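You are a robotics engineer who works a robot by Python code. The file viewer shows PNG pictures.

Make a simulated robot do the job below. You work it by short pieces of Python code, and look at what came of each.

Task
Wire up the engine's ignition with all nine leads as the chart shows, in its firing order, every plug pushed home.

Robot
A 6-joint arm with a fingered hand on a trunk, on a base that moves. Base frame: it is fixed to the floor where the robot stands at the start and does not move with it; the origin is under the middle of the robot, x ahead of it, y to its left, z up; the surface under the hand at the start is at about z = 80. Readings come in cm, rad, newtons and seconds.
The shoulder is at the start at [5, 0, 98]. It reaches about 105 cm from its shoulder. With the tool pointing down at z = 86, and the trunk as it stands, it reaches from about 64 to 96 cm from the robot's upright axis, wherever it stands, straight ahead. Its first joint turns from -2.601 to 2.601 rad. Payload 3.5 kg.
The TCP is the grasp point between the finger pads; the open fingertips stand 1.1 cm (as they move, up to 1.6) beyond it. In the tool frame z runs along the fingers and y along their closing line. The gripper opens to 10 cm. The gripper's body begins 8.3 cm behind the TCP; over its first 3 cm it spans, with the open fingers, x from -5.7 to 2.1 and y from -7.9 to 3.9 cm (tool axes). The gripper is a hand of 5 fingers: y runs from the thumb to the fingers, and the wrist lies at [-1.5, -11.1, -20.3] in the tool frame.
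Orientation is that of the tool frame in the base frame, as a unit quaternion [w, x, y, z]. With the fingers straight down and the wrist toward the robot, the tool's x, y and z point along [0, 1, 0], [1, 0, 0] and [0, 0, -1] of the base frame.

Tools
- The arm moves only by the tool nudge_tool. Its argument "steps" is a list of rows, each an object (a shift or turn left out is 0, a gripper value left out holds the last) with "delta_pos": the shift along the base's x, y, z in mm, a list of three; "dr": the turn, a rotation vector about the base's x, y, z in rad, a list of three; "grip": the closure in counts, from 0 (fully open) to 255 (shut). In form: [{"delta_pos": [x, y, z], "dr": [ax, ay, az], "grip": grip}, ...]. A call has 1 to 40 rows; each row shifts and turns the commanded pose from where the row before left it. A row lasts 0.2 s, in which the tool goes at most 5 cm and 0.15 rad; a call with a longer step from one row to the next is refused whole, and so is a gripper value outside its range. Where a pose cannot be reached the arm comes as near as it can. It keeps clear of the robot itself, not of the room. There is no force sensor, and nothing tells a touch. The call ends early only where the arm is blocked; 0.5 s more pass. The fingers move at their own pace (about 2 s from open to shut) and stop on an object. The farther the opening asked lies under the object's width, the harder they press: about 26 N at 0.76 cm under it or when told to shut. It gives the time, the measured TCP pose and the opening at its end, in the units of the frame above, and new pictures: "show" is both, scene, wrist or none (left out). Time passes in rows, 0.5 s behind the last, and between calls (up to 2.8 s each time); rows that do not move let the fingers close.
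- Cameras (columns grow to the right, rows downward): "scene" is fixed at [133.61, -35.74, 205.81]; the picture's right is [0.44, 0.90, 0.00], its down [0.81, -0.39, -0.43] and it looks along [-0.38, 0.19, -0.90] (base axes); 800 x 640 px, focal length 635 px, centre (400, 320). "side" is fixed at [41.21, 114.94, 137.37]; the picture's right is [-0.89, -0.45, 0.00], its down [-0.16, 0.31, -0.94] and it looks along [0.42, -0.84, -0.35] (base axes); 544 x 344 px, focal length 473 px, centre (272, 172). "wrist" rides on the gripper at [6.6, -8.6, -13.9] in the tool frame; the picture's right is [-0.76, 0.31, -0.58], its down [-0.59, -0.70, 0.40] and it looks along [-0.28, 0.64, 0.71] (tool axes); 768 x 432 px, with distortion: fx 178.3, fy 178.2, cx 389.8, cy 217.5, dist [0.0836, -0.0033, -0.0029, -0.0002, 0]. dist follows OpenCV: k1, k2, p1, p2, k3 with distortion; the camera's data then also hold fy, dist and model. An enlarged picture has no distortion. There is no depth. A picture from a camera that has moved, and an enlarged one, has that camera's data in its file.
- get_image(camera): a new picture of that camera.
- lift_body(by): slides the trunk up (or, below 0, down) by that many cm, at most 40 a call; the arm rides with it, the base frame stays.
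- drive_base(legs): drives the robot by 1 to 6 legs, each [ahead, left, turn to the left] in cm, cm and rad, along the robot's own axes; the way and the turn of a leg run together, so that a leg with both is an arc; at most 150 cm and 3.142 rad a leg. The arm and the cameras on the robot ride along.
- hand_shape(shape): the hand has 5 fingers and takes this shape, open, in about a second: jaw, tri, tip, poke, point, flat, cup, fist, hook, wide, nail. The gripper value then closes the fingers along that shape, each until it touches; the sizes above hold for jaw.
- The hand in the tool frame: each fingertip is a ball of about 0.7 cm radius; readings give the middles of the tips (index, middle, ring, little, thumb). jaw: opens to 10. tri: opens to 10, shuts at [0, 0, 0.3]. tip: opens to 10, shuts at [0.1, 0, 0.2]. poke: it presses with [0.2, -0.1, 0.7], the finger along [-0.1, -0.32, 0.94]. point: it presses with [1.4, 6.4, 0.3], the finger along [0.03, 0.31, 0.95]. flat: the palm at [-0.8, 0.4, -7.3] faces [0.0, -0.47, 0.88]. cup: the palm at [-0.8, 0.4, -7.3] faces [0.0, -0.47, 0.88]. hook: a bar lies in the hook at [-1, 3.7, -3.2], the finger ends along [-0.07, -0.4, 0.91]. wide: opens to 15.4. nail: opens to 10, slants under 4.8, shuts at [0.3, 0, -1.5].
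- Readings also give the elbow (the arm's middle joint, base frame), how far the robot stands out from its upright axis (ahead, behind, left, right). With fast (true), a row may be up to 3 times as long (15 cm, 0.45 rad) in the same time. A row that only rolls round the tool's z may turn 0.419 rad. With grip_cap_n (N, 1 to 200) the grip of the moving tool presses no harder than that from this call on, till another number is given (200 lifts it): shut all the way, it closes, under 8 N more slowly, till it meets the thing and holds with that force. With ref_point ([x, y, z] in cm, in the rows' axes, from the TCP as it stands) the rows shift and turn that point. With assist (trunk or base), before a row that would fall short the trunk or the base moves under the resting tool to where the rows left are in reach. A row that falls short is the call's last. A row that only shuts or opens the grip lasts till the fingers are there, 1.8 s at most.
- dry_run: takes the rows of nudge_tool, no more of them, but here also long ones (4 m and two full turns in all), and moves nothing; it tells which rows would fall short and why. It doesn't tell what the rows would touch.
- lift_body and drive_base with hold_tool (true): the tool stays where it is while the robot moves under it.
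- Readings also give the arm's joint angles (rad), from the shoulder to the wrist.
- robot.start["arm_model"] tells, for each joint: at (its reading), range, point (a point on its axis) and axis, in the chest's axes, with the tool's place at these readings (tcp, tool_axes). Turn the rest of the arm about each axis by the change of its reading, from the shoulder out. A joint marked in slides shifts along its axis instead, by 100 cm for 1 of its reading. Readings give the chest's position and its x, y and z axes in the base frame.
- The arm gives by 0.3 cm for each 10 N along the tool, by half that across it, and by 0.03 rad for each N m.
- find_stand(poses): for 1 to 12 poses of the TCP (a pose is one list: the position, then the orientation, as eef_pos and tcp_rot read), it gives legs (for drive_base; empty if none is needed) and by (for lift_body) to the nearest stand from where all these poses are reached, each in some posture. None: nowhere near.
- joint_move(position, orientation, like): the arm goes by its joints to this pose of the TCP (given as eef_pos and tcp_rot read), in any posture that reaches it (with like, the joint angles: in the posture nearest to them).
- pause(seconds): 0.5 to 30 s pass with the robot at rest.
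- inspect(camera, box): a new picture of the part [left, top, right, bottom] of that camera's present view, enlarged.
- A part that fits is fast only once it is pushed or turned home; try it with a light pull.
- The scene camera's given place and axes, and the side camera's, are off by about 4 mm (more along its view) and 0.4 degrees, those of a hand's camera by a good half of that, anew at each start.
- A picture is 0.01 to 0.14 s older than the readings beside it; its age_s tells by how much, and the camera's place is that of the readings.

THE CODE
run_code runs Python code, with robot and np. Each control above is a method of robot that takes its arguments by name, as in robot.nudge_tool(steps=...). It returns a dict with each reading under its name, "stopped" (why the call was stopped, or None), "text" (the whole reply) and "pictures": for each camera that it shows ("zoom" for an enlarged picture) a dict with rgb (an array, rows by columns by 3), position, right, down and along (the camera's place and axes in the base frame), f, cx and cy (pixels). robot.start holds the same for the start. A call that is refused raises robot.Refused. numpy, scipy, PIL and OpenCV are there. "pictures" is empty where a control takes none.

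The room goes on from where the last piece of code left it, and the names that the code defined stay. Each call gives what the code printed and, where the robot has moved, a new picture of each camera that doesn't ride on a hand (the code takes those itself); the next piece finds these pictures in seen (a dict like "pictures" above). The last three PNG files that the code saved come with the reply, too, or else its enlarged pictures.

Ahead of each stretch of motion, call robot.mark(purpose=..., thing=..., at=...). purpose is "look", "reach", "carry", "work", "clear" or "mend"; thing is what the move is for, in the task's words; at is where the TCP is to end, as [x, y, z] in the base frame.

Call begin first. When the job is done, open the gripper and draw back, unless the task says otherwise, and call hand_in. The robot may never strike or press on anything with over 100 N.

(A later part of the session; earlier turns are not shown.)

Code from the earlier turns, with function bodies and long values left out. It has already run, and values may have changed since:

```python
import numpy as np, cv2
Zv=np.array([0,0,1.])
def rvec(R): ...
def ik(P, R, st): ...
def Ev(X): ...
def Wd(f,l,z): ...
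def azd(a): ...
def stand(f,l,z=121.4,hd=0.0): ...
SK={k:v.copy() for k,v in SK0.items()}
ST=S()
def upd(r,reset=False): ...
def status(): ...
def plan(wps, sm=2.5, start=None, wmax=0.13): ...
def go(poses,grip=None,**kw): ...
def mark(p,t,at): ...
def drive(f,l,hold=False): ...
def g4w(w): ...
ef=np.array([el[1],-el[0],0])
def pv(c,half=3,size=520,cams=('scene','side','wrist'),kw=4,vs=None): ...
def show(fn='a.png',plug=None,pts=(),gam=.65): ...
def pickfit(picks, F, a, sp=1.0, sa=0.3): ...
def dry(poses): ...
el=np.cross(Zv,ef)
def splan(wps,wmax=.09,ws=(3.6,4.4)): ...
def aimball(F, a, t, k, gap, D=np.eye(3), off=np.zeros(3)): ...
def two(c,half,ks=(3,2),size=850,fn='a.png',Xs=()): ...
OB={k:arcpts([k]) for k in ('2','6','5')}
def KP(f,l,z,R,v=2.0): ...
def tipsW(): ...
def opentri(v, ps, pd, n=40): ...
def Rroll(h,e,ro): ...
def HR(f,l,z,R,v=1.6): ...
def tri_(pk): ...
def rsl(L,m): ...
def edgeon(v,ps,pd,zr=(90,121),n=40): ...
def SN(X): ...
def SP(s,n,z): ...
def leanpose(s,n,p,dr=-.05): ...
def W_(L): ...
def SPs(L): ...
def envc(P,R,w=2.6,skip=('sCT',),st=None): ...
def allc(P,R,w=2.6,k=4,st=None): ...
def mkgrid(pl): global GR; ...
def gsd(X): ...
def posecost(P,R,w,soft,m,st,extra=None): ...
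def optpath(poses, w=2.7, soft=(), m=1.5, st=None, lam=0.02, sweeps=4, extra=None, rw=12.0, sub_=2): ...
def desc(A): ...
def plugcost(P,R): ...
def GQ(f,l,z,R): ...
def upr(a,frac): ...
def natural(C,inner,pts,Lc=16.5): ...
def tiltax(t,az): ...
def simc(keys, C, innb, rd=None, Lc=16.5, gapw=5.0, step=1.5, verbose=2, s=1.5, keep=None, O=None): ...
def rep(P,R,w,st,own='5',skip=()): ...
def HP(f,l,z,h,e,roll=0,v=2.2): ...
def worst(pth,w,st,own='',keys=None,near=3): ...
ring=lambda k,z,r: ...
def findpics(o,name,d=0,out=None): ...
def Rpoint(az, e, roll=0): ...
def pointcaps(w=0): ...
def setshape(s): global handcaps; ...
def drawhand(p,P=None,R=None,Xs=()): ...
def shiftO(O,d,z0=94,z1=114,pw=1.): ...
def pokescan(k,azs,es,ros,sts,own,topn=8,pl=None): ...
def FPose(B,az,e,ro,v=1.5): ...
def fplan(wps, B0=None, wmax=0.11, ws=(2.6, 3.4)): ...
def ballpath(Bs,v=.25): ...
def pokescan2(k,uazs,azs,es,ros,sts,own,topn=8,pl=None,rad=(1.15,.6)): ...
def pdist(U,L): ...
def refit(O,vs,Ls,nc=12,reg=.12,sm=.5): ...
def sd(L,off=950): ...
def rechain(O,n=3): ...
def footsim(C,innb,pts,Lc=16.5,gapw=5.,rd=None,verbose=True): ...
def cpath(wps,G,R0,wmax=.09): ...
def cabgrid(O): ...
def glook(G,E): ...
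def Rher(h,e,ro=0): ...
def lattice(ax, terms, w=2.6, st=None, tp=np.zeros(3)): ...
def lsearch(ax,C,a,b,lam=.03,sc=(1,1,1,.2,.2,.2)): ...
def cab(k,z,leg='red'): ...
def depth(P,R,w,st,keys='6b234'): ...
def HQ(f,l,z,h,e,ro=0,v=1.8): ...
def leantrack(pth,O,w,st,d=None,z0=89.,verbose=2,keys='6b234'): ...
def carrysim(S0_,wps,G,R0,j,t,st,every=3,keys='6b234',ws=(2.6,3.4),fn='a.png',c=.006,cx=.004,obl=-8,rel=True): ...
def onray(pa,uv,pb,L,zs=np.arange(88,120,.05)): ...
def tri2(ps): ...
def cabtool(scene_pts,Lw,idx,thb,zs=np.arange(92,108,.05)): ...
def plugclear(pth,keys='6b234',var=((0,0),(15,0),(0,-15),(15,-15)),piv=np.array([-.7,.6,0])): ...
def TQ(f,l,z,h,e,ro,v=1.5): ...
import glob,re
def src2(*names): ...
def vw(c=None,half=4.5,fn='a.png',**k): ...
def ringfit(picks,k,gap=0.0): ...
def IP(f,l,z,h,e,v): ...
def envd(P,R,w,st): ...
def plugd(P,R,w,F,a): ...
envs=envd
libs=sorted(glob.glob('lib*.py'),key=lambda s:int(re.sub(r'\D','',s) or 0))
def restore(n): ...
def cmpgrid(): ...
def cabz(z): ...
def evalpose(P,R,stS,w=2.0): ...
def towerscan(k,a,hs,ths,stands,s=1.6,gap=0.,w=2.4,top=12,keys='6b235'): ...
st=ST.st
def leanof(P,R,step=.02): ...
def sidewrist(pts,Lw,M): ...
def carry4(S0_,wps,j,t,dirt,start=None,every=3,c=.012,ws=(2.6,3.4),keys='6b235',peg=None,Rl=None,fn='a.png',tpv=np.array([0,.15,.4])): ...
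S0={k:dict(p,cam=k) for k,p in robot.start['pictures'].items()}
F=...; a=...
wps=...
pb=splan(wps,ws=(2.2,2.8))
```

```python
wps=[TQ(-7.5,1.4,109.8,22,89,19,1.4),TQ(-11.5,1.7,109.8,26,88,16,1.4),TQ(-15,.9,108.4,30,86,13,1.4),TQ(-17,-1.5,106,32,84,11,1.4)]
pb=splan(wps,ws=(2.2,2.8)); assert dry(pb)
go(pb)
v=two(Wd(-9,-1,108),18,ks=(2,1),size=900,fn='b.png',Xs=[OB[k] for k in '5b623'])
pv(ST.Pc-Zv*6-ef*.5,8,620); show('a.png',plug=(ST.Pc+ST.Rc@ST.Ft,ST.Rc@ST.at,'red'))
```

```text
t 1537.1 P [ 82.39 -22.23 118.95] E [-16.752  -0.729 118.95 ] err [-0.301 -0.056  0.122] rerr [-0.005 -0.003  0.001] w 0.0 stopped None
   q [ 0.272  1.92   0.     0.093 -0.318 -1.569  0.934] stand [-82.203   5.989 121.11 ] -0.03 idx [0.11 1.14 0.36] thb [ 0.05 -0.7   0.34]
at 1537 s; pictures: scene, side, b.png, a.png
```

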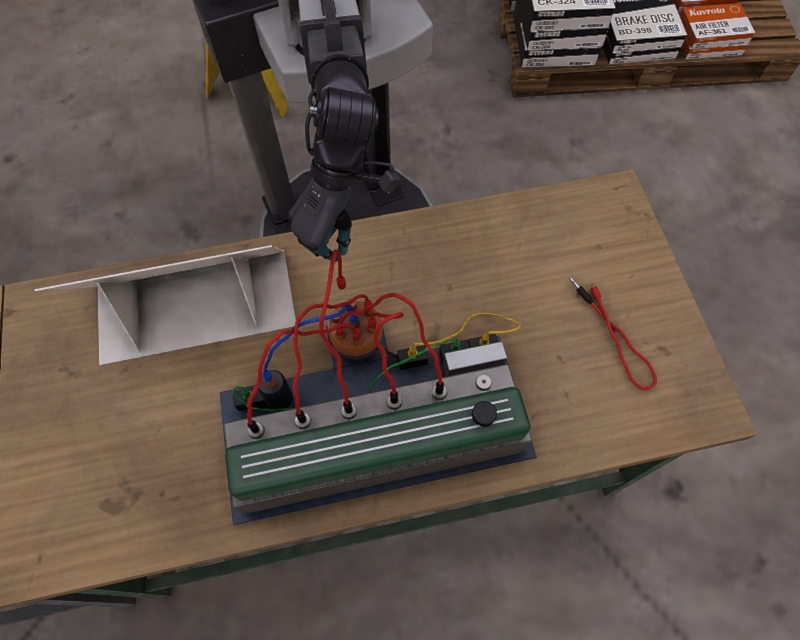

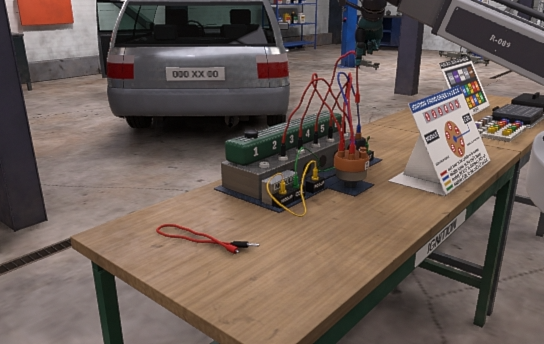

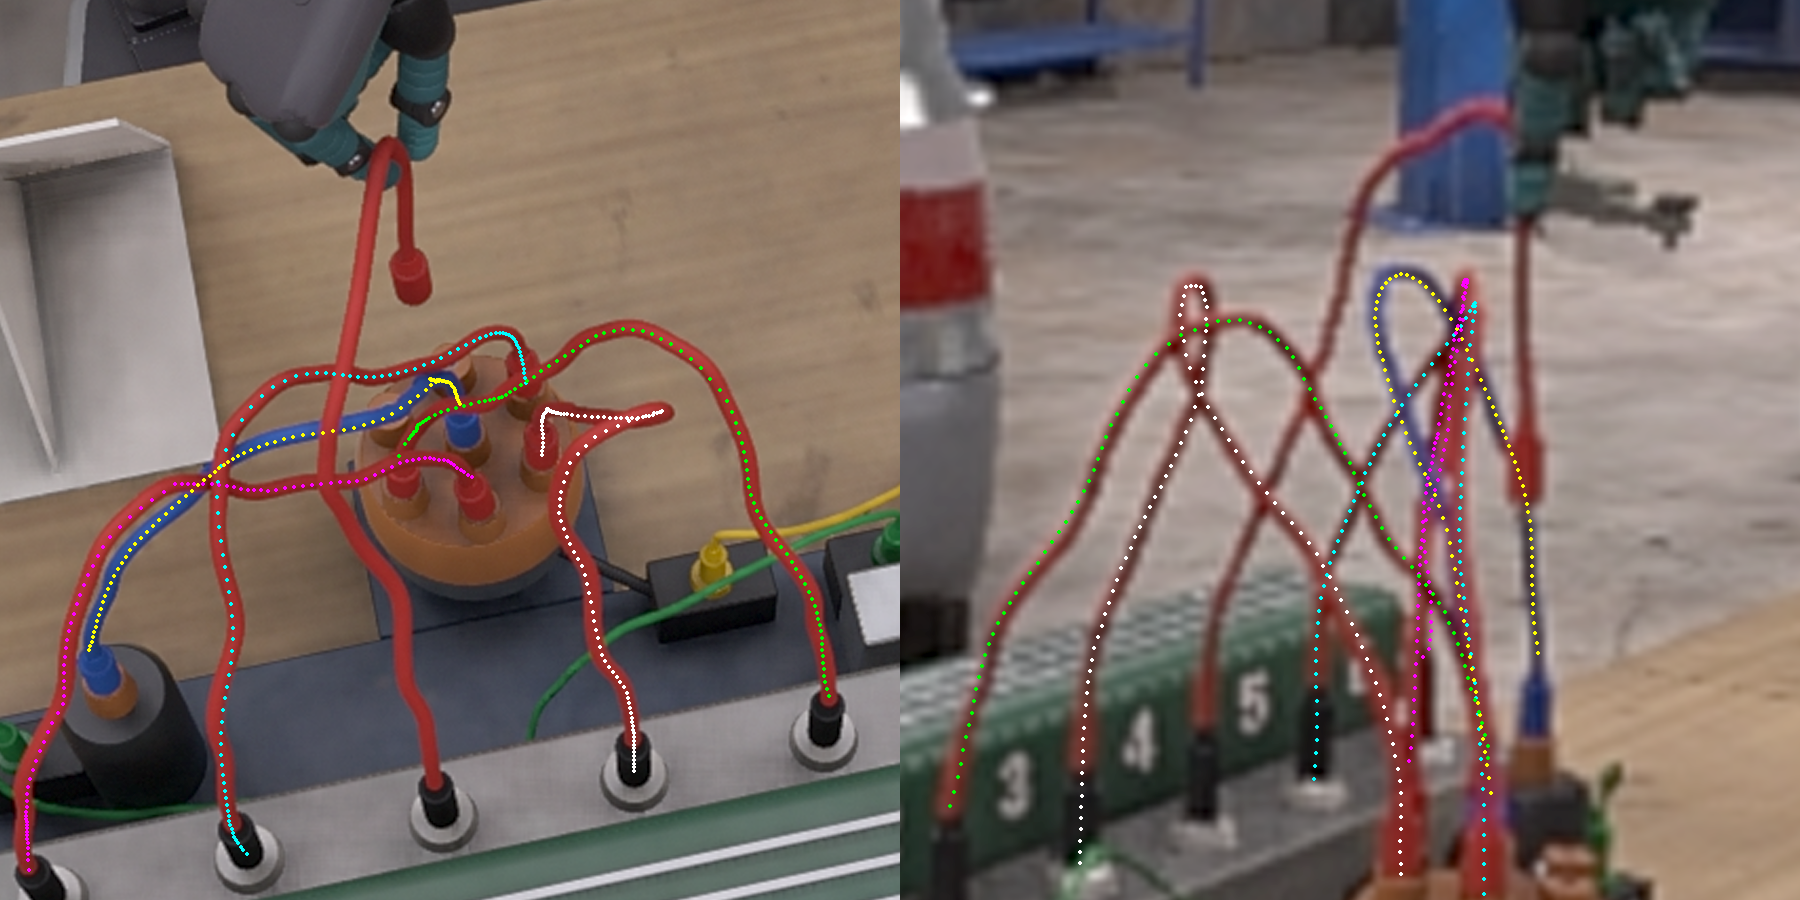

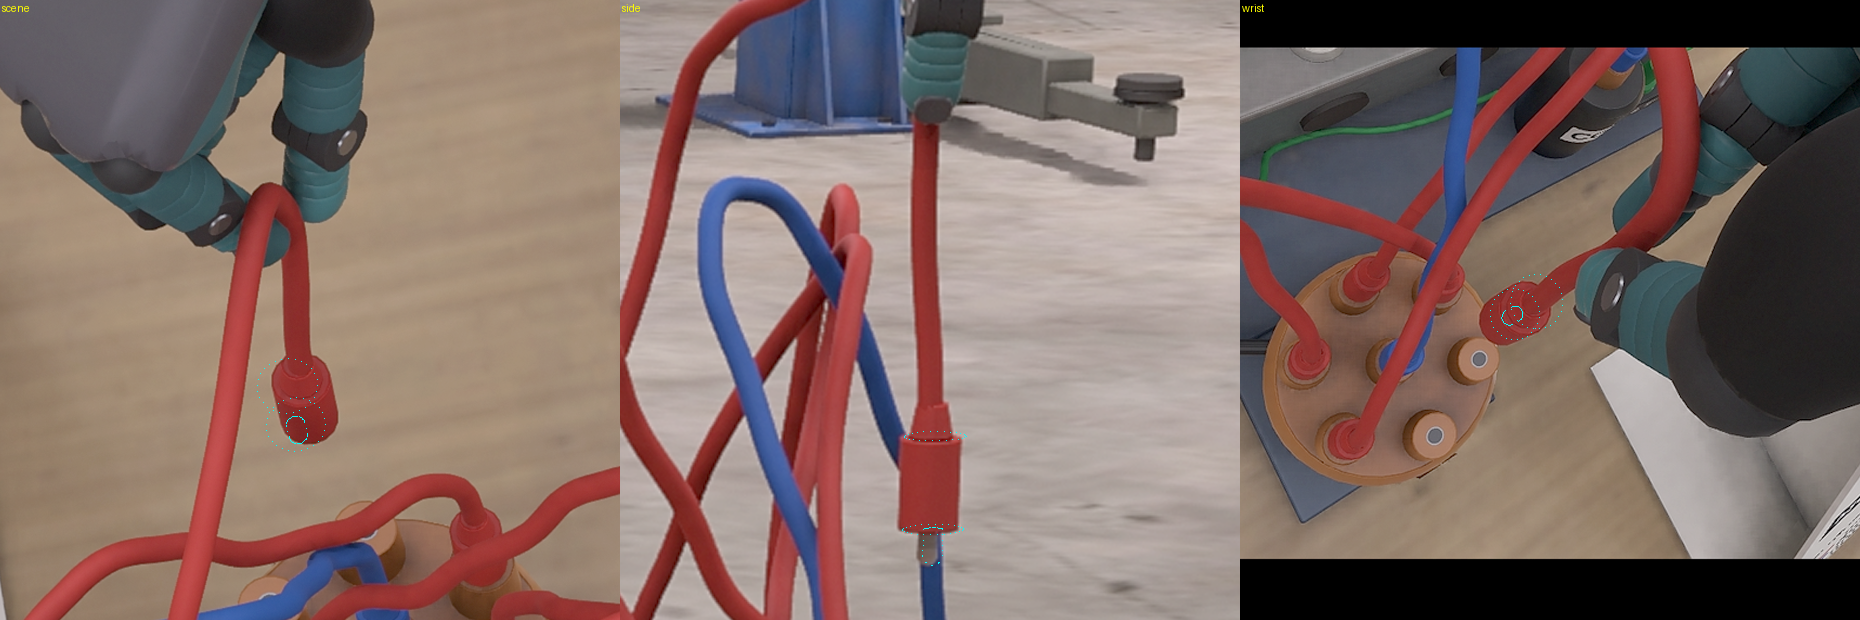

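```python
F,a=pickfit([(-2.35,301,380),(0,310,415),(-2.35,931,438),(0,930,528),(.7,929,555),(-2.35,1524,308),(0,1502,322)],ST.Pc+ST.Rc@ST.Ft,ST.Rc@ST.at)
Pk,Rk=ST.Pc.copy(),ST.Rc.copy(); ST.Ft=Rk.T@(F-Pk); ST.at=Rk.T@a; print(ST.Ft.round(2),ST.at.round(2),np.round([a@ef,a@el],2))
stT=stand(-88.6,6,121,-0.03)
for h,e,ro in [(32,82,9),(25,82,9),(40,82,9),(32,78,6)]:
    P,R,_=TQ(-18.9,-3.3,92.3,h,e,ro); aa=R@ST.at; print((h,e,ro),Ev(P)[0].round(1),np.round([aa@ef,aa@el],2),{k:v_[:2] for k,v_ in worst([(P,R)],.7,stT,keys='6b25').items()},envs(P,R,.7,stT),ik(P,R,stT)[0][3:].round(2))
```

```text
resid [0.02, 0.02, 0.06, 0.05, 0.03, 0.07, 0.12]
[-1.95  2.33 11.41] [-0.16  0.12  0.98] [-0.08  0.03]
(32, 82, 9) [-18.8  -2.7 105. ] [-0.04  0.02] {'6': (6.0, 'idx'), 'b': (3.7, 'idx'), '2': (4.7, 'idx'), '5': (3.5, 'idx')} 6.7 lit [ 0.09 -0.33 -1.28  1.01]
(25, 82, 9) [-18.8  -2.7 105. ] [-0.03  0.03] {'6': (6.0, 'idx'), 'b': (3.8, 'idx'), '2': (4.7, 'idx'), '5': (3.3, 'thb')} 6.7 lit [ 0.1  -0.37 -1.32  1.14]
(40, 82, 9) [-18.9  -2.7 105. ] [-0.04  0.02] {'6': (6.0, 'idx'), 'b': (3.6, 'idx'), '2': (4.6, 'idx'), '5': (3.2, 'plm')} 6.9 lit [ 0.09 -0.26 -1.23  0.85]
(32, 78, 6) [-19.9  -2.6 105. ] [0.05 0.01] {'6': (7.0, 'idx'), 'b': (4.5, 'idx'), '2': (5.5, 'idx'), '5': (4.4, 'thb')} 5.8 lit [ 0.07 -0.34 -1.19  1.05]
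at 1537 s; pictures: none, as the robot has not moved
```

```python
drive(-88.6,6,hold=True); st=ST.st
print('tool moved',(ST.Pc-Pk).round(2),rvec(ST.Rc@Rk.T).round(3))
wps=[TQ(-18.4,-3,101,30,84,10,1.4),TQ(-18.9,-3.3,96,28,84,10,1.1),TQ(-18.9,-3.3,93.5,28,84,10,.6)]
pb=splan(wps,ws=(2.2,2.8)); plugclear(pb,keys='6b235',var=((0,0),),piv=np.array([0,.15,.4])); assert dry(pb)
go(pb)
v=two(Wd(-9,-1,104),18,ks=(2,1),size=900,fn='b.png',Xs=[OB[k] for k in '5b623'])
pv(SK['T4']+Zv*2.2,3.2,620); show('a.png',plug=(ST.Pc+ST.Rc@ST.Ft,ST.Rc@ST.at,'red'),pts=[SK['T4']])
```

```text
t 1539.2 P [ 82.53 -22.08 118.89] E [-16.651  -0.55  118.89 ] err [0. 0. 0.] rerr [0. 0. 0.] w 0.0 stopped None
   q [ 0.265  1.885  0.     0.154 -0.319 -1.538  0.951] stand [-88.58    5.904 121.   ] -0.028 idx [0.11 1.14 0.36] thb [ 0.05 -0.7   0.34]
tool moved [-0.16  0.09  0.06] [-0.006 -0.001  0.003]
  ob 0 hinge 0 (2.0, '5', 2) env 1.0 end tip [-18.9  -3.3  93.5]
t 1543.0 P [ 80.27 -23.86 106.21] E [-18.432  -2.81  106.21 ] err [-0.145 -0.059 -0.013] rerr [ 0.001 -0.005  0.004] w 0.0 stopped None
   q [ 0.293  1.684  0.     0.112 -0.351 -1.351  1.056] stand [-88.609   5.897 121.   ] -0.028 idx [0.21 1.17 0.28] thb [ 0.05 -0.7   0.34]
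at 1543 s; pictures: scene, side, b.png, a.png
```

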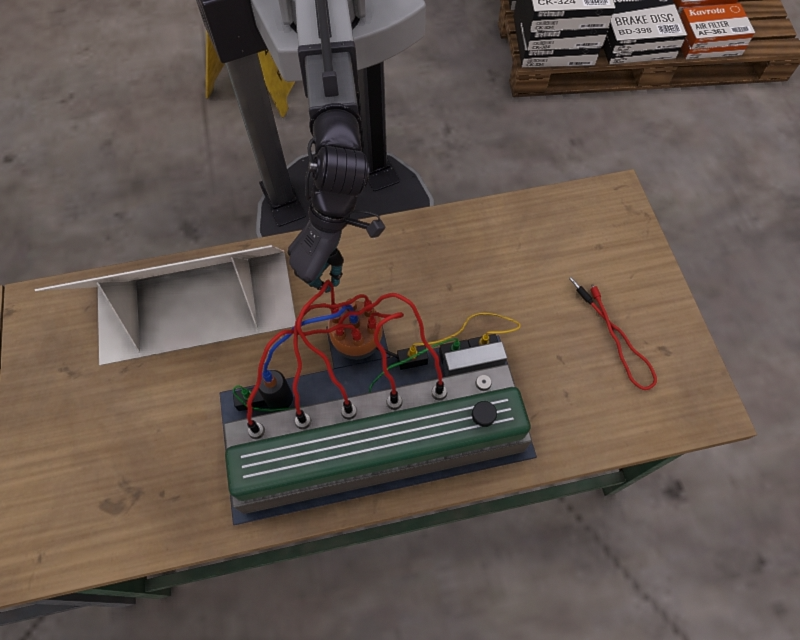

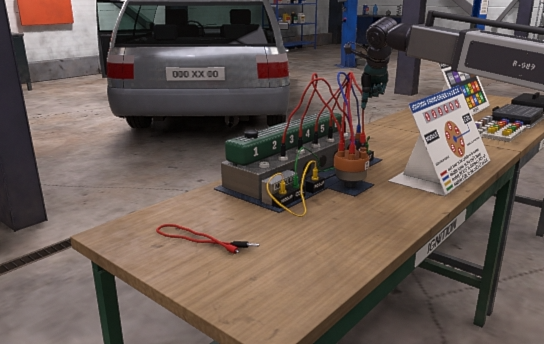

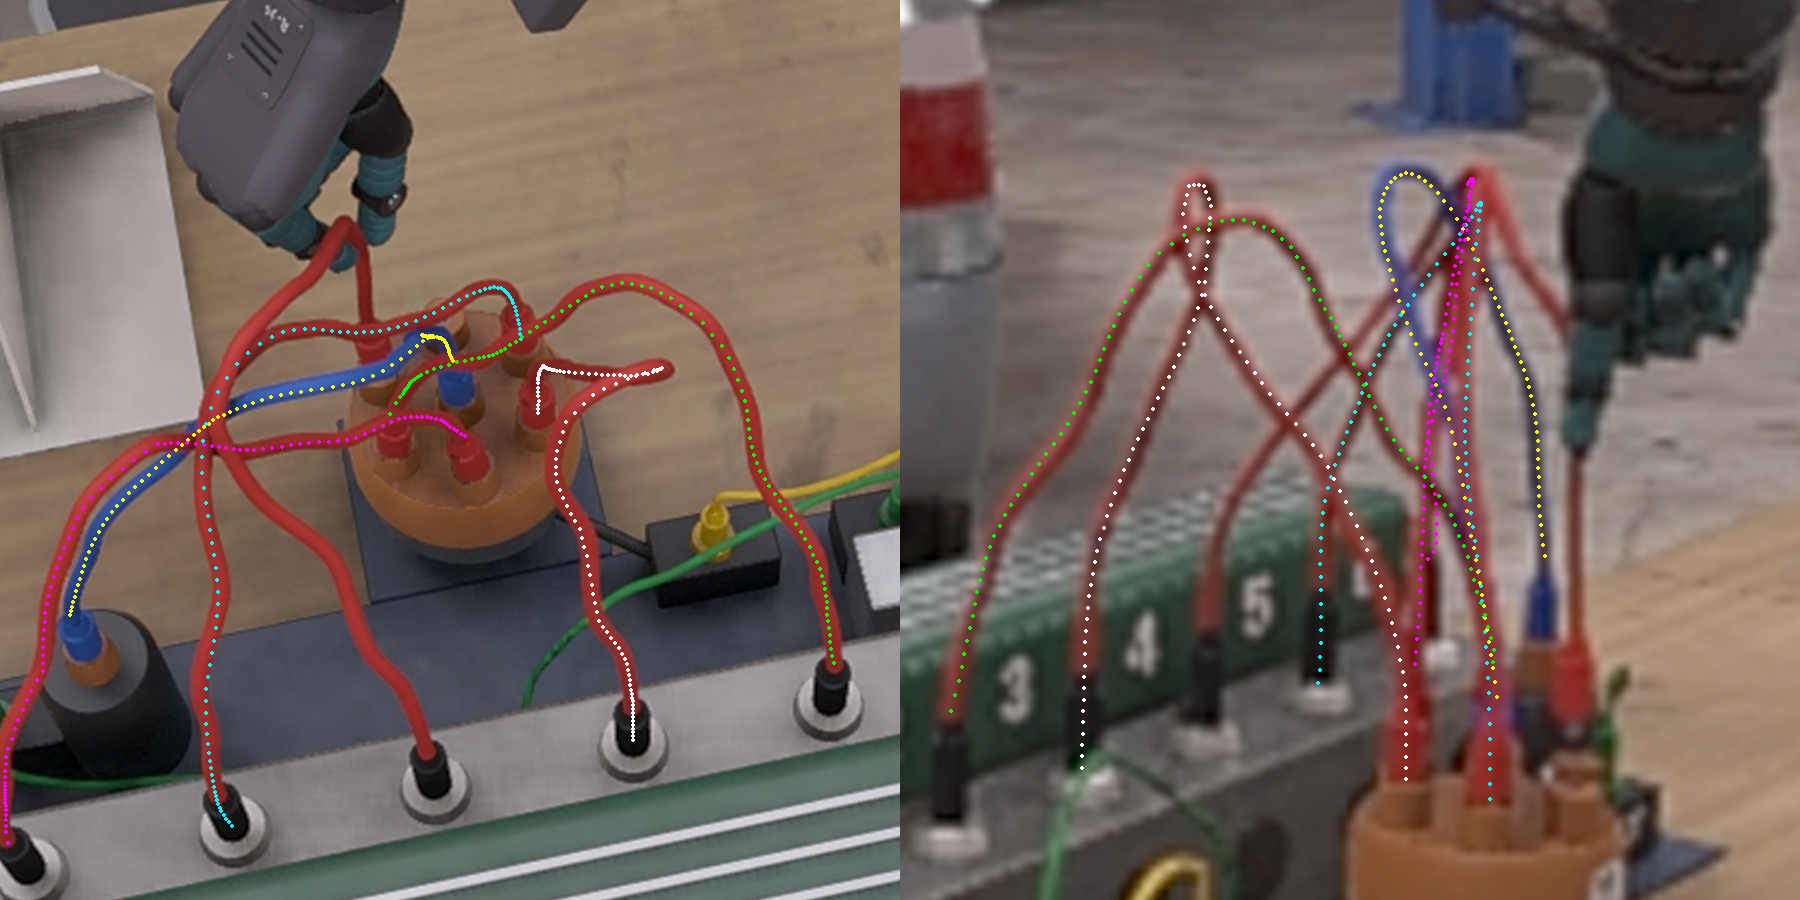

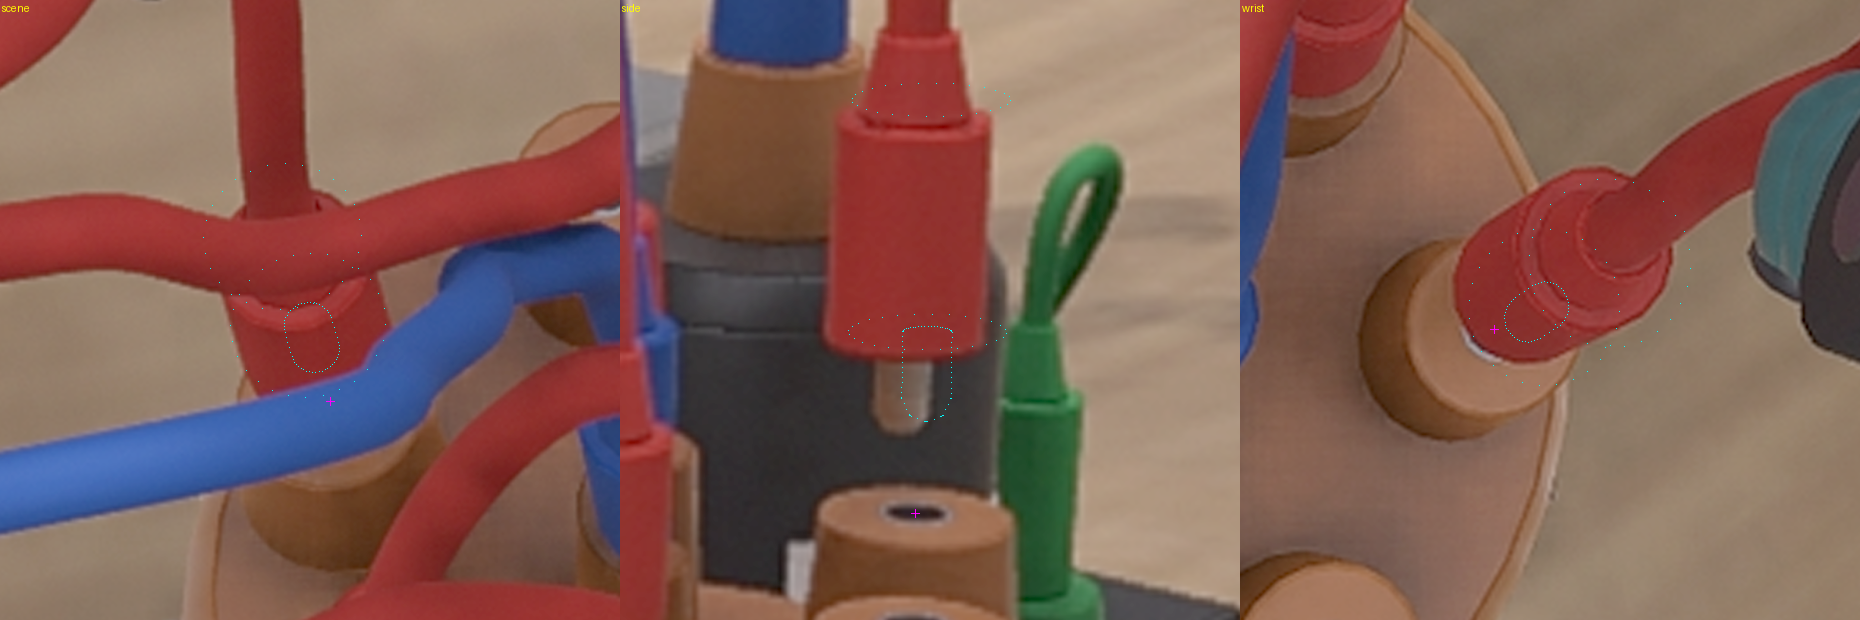

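```python
F,a=pickfit([(-2.35,297,255),(-2.35,914,122),(0,905,342),(.7,902,410),(-2.35,1593,252),(0,1531,293)],ST.Pc+ST.Rc@ST.Ft,ST.Rc@ST.at); B=F+.7*a
print(np.round(Ev(B)-Ev(SK['T4']),2),'tilt %.0f az %.0f'%(np.degrees(np.arccos(-a[2])),np.degrees(np.arctan2(-a@el,-a@ef))))
Pe,Re=aimball(F,a,'red','T4',0.12)
go(plan([(Pe,None,.25)],sm=1.5))
pv(SK['T4']+Zv*1.6,2.8,620); show('a.png',plug=(ST.Pc+ST.Rc@ST.Ft,ST.Rc@ST.at,'red'),pts=[SK['T4']])
```

```text
resid [0.05, 0.01, 0.01, 0.03, 0.05, 0.04]
[[ 0.22 -0.01  1.09]] tilt 3 az -15
t 1544.7 P [ 79.96 -23.86 105.48] E [-18.733  -2.883 105.48 ] err [-0.243 -0.118 -0.024] rerr [ 0.001 -0.005  0.004] w 0.0 stopped None
   q [ 0.293  1.672  0.     0.108 -0.351 -1.339  1.059] stand [-88.619   5.895 121.   ] -0.028 idx [0.21 1.17 0.28] thb [ 0.05 -0.7   0.34]
at 1545 s; pictures: scene, side, a.png
```

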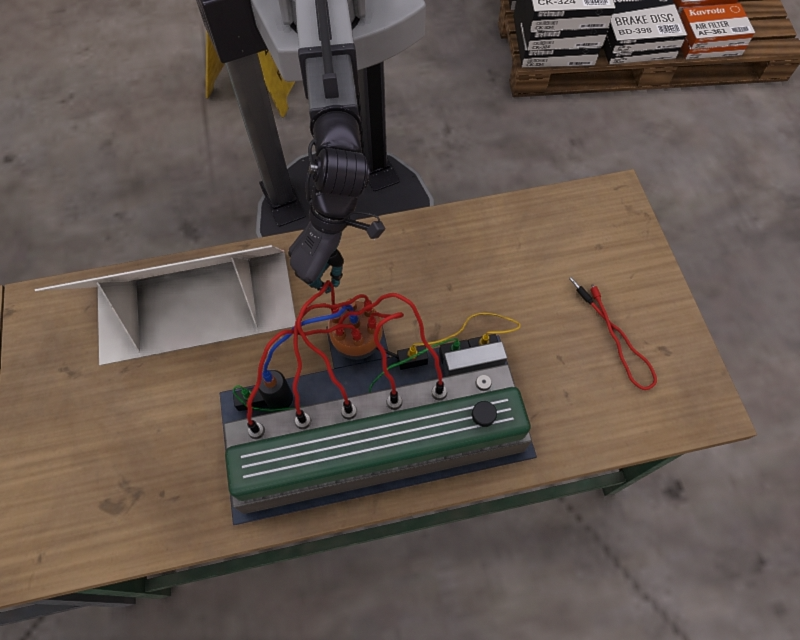

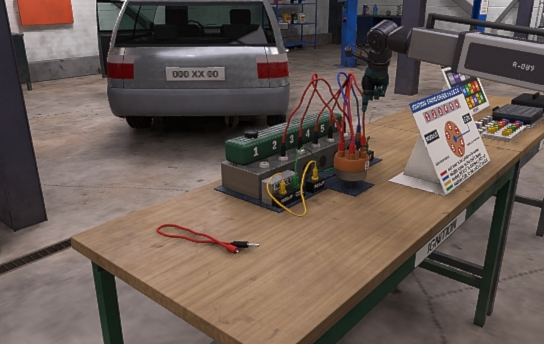

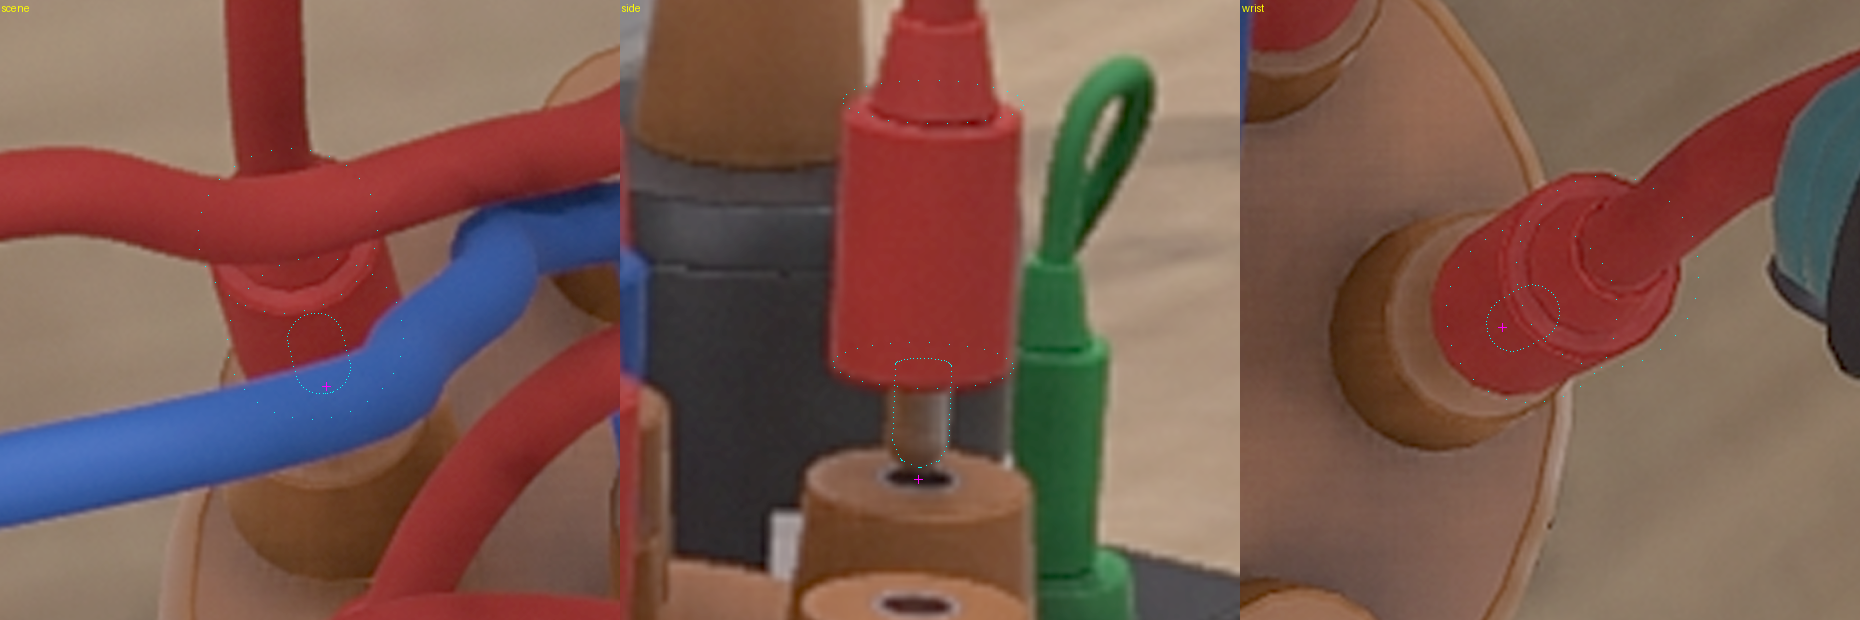

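```python
mark('work','red plug of lead 4 into tower 4',ST.Pc-Zv*.7)
go(plan([(ST.Pc-Zv*.62,None,.15)],sm=1))
pv(SK['T4']+Zv*1.6,2.8,620); show('a.png',plug=(ST.Pc+ST.Rc@ST.Ft,ST.Rc@ST.at,'red'),pts=[SK['T4']])
```

```text
t 1546.1 P [ 80.04 -23.67 104.94] E [-18.7    -2.679 104.94 ] err [-0.163  0.072  0.056] rerr [ 0.001 -0.005  0.004] w 0.0 stopped None
   q [ 0.291  1.663  0.     0.106 -0.353 -1.332  1.065] stand [-88.631   5.902 121.01 ] -0.028 idx [0.21 1.17 0.28] thb [ 0.05 -0.7   0.34]
at 1546 s; pictures: scene, side, a.png
```

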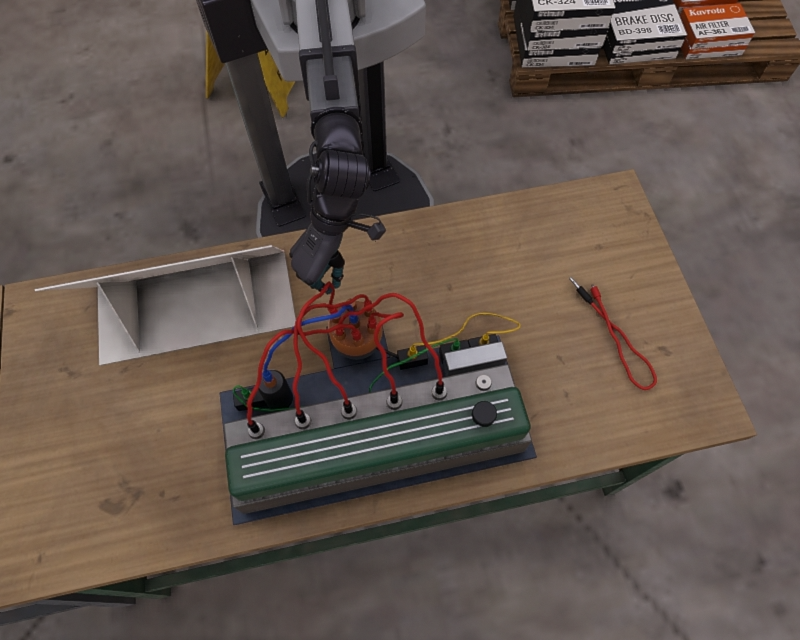

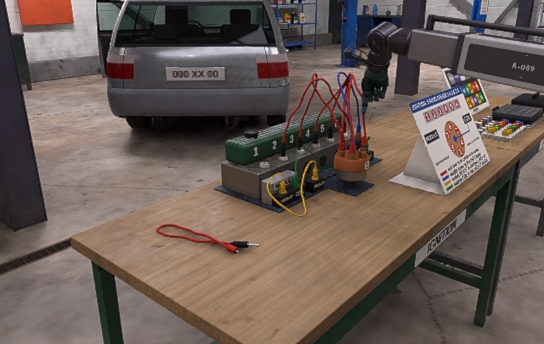

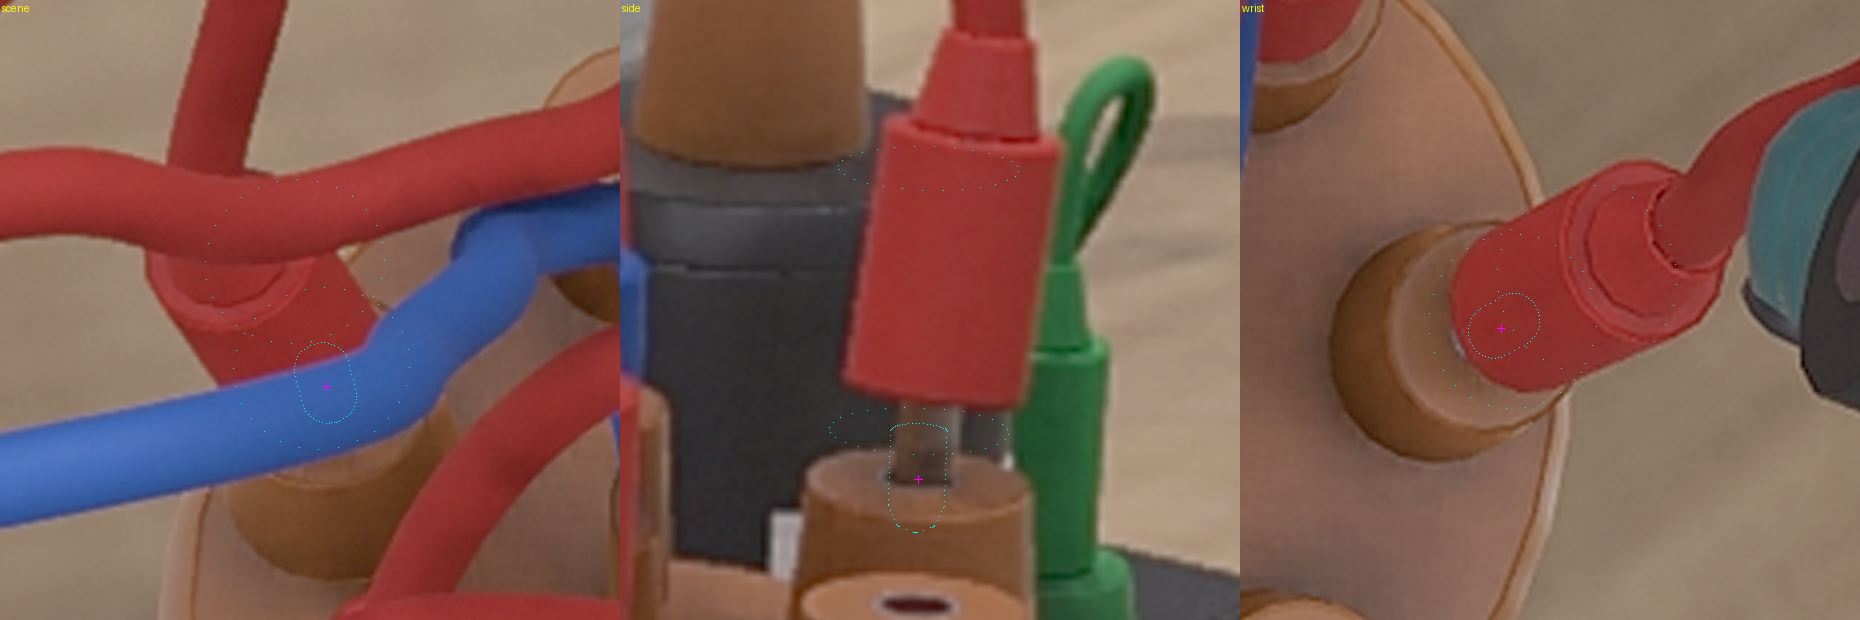

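```python
P1=ST.Pc+azd(-28)*2.0+Zv*.05
print(worst([(P1,ST.Rc)],2.4,st,keys='6b235'))
go(plan([(P1,None,.45)],sm=1.5),grip=255,grip_cap_n=6)
r=robot.nudge_tool(steps=[{},{},{}],grip_cap_n=1); upd(r); status()
pv(SK['T4']+Zv*6.5+ef*1.2,8,620); show('b.png')
pv(SK['T4']+Zv*1.6,2.8,620); show('a.png',pts=[SK['T4']])
```

```text
{'6': (4.1, 'idx', 0), 'b': (2.6, 'thb', 0), '2': (3.9, 'idx', 0), '3': (6.9, 'thb', 0), '5': (1.8, 'plm', 0)}
t 1547.8 P [ 81.67 -25.14 104.99] E [-16.771  -3.727 104.99 ] err [-0.03  -0.071  0.056] rerr [ 0.    -0.001  0.003] w 0.12 stopped None
   q [ 0.305  1.662  0.     0.127 -0.347 -1.325  1.051] stand [-88.609   5.897 121.   ] -0.028 idx [0.15 1.06 0.35] thb [ 0.06 -0.62  0.38]
t 1548.9 P [ 81.67 -25.14 105.01] E [-16.771  -3.727 105.01 ] err [-0.03  -0.071  0.076] rerr [-0.002 -0.003  0.004] w 0.21 stopped None
   q [ 0.305  1.662  0.     0.127 -0.347 -1.325  1.052] stand [-88.609   5.897 121.   ] -0.028 idx [0.12 1.19 0.36] thb [ 0.14 -0.83  0.42]
at 1549 s; pictures: scene, side, b.png, a.png
```

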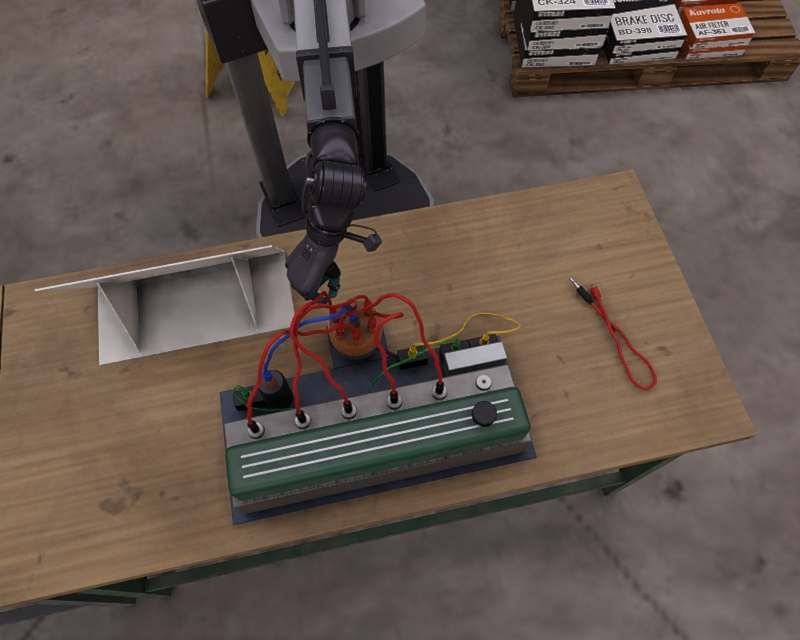

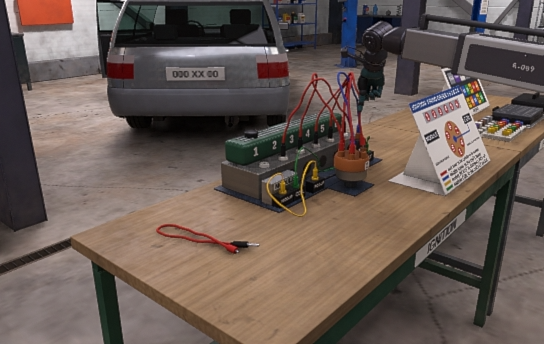

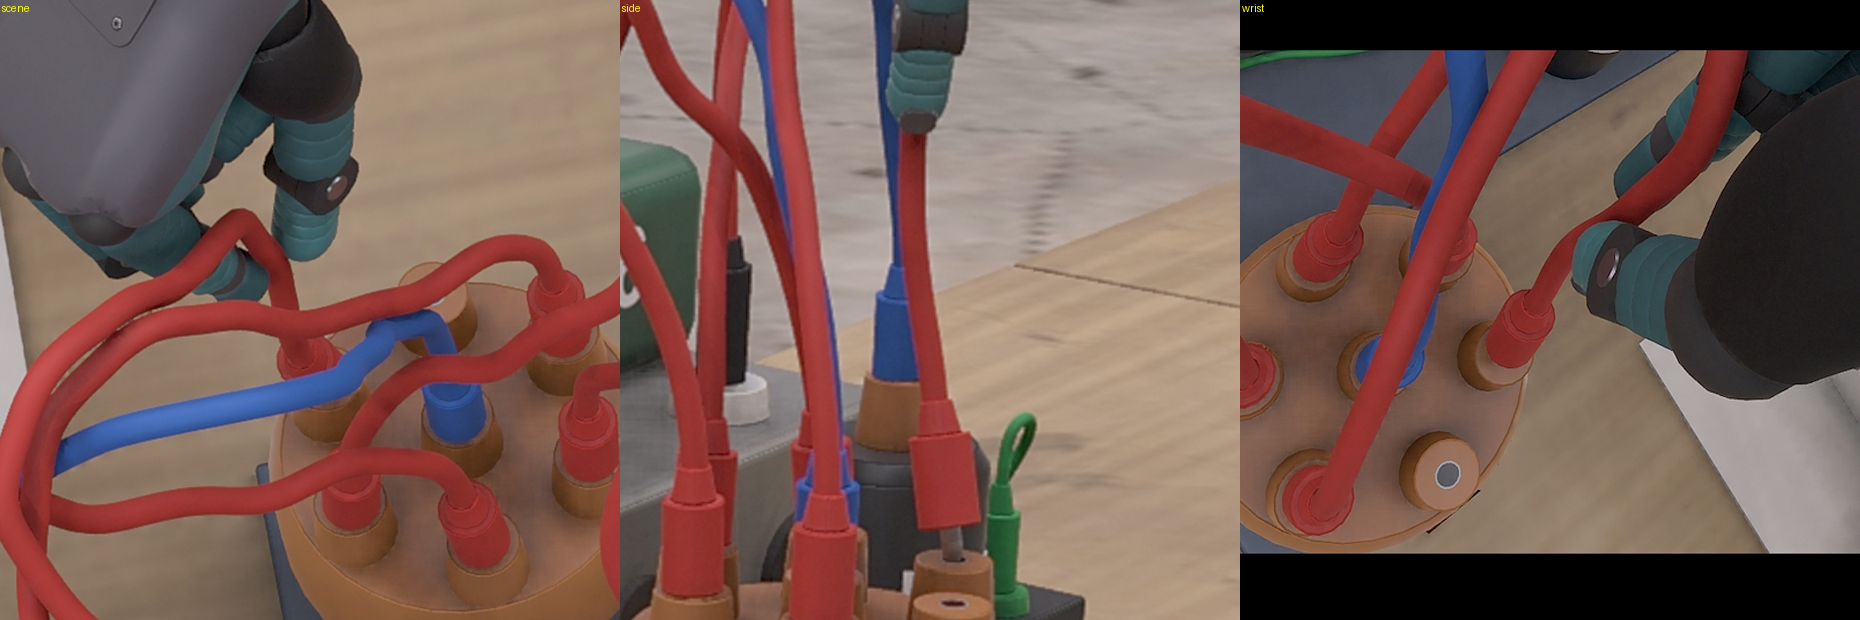

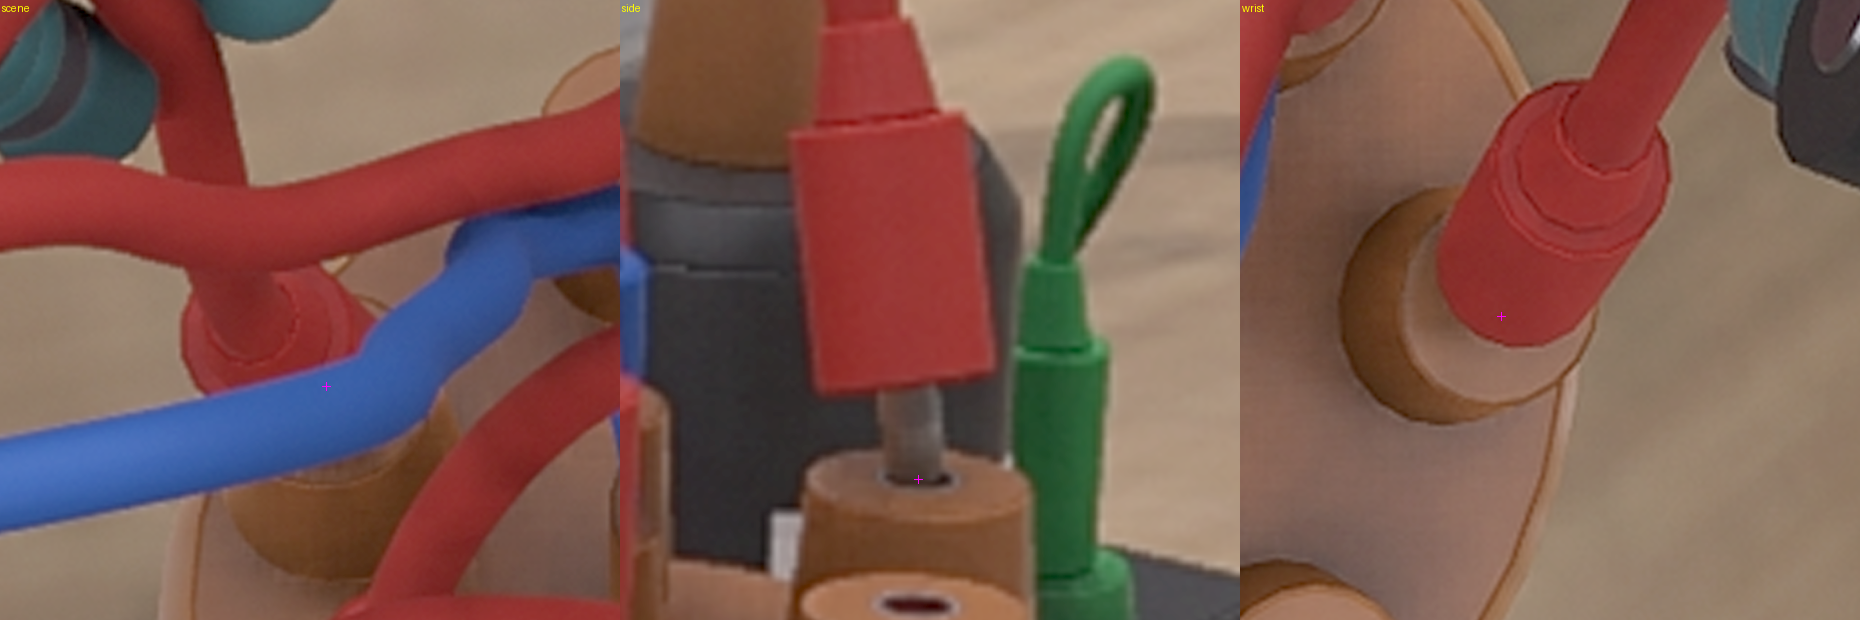

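```python
mark('clear','cable of lead 4',ST.Pc)
r=robot.nudge_tool(steps=[{'grip':g4w(.9)},{'grip':g4w(1.4)},{'grip':g4w(2.5)}]); upd(r); status()
v=two(Wd(-9,-1,104),18,ks=(2,1),size=900,fn='b.png',Xs=[OB[k] for k in '5b623'])
pv(SK['T4']+Zv*1.6+ef*.6,2.8,620); show('a.png',pts=[SK['T4']])
```

```text
t 1550.4 P [ 81.67 -25.15 105.02] E [-16.769  -3.736 105.02 ] err [-0.03  -0.081  0.086] rerr [-0.002 -0.003  0.004] w 2.29 stopped None
   q [ 0.305  1.662  0.     0.127 -0.347 -1.325  1.052] stand [-88.619   5.895 121.   ] -0.028 idx [0.08 1.87 0.42] thb [ 0.01 -1.98  0.39]
at 1550 s; pictures: scene, side, b.png, a.png
```

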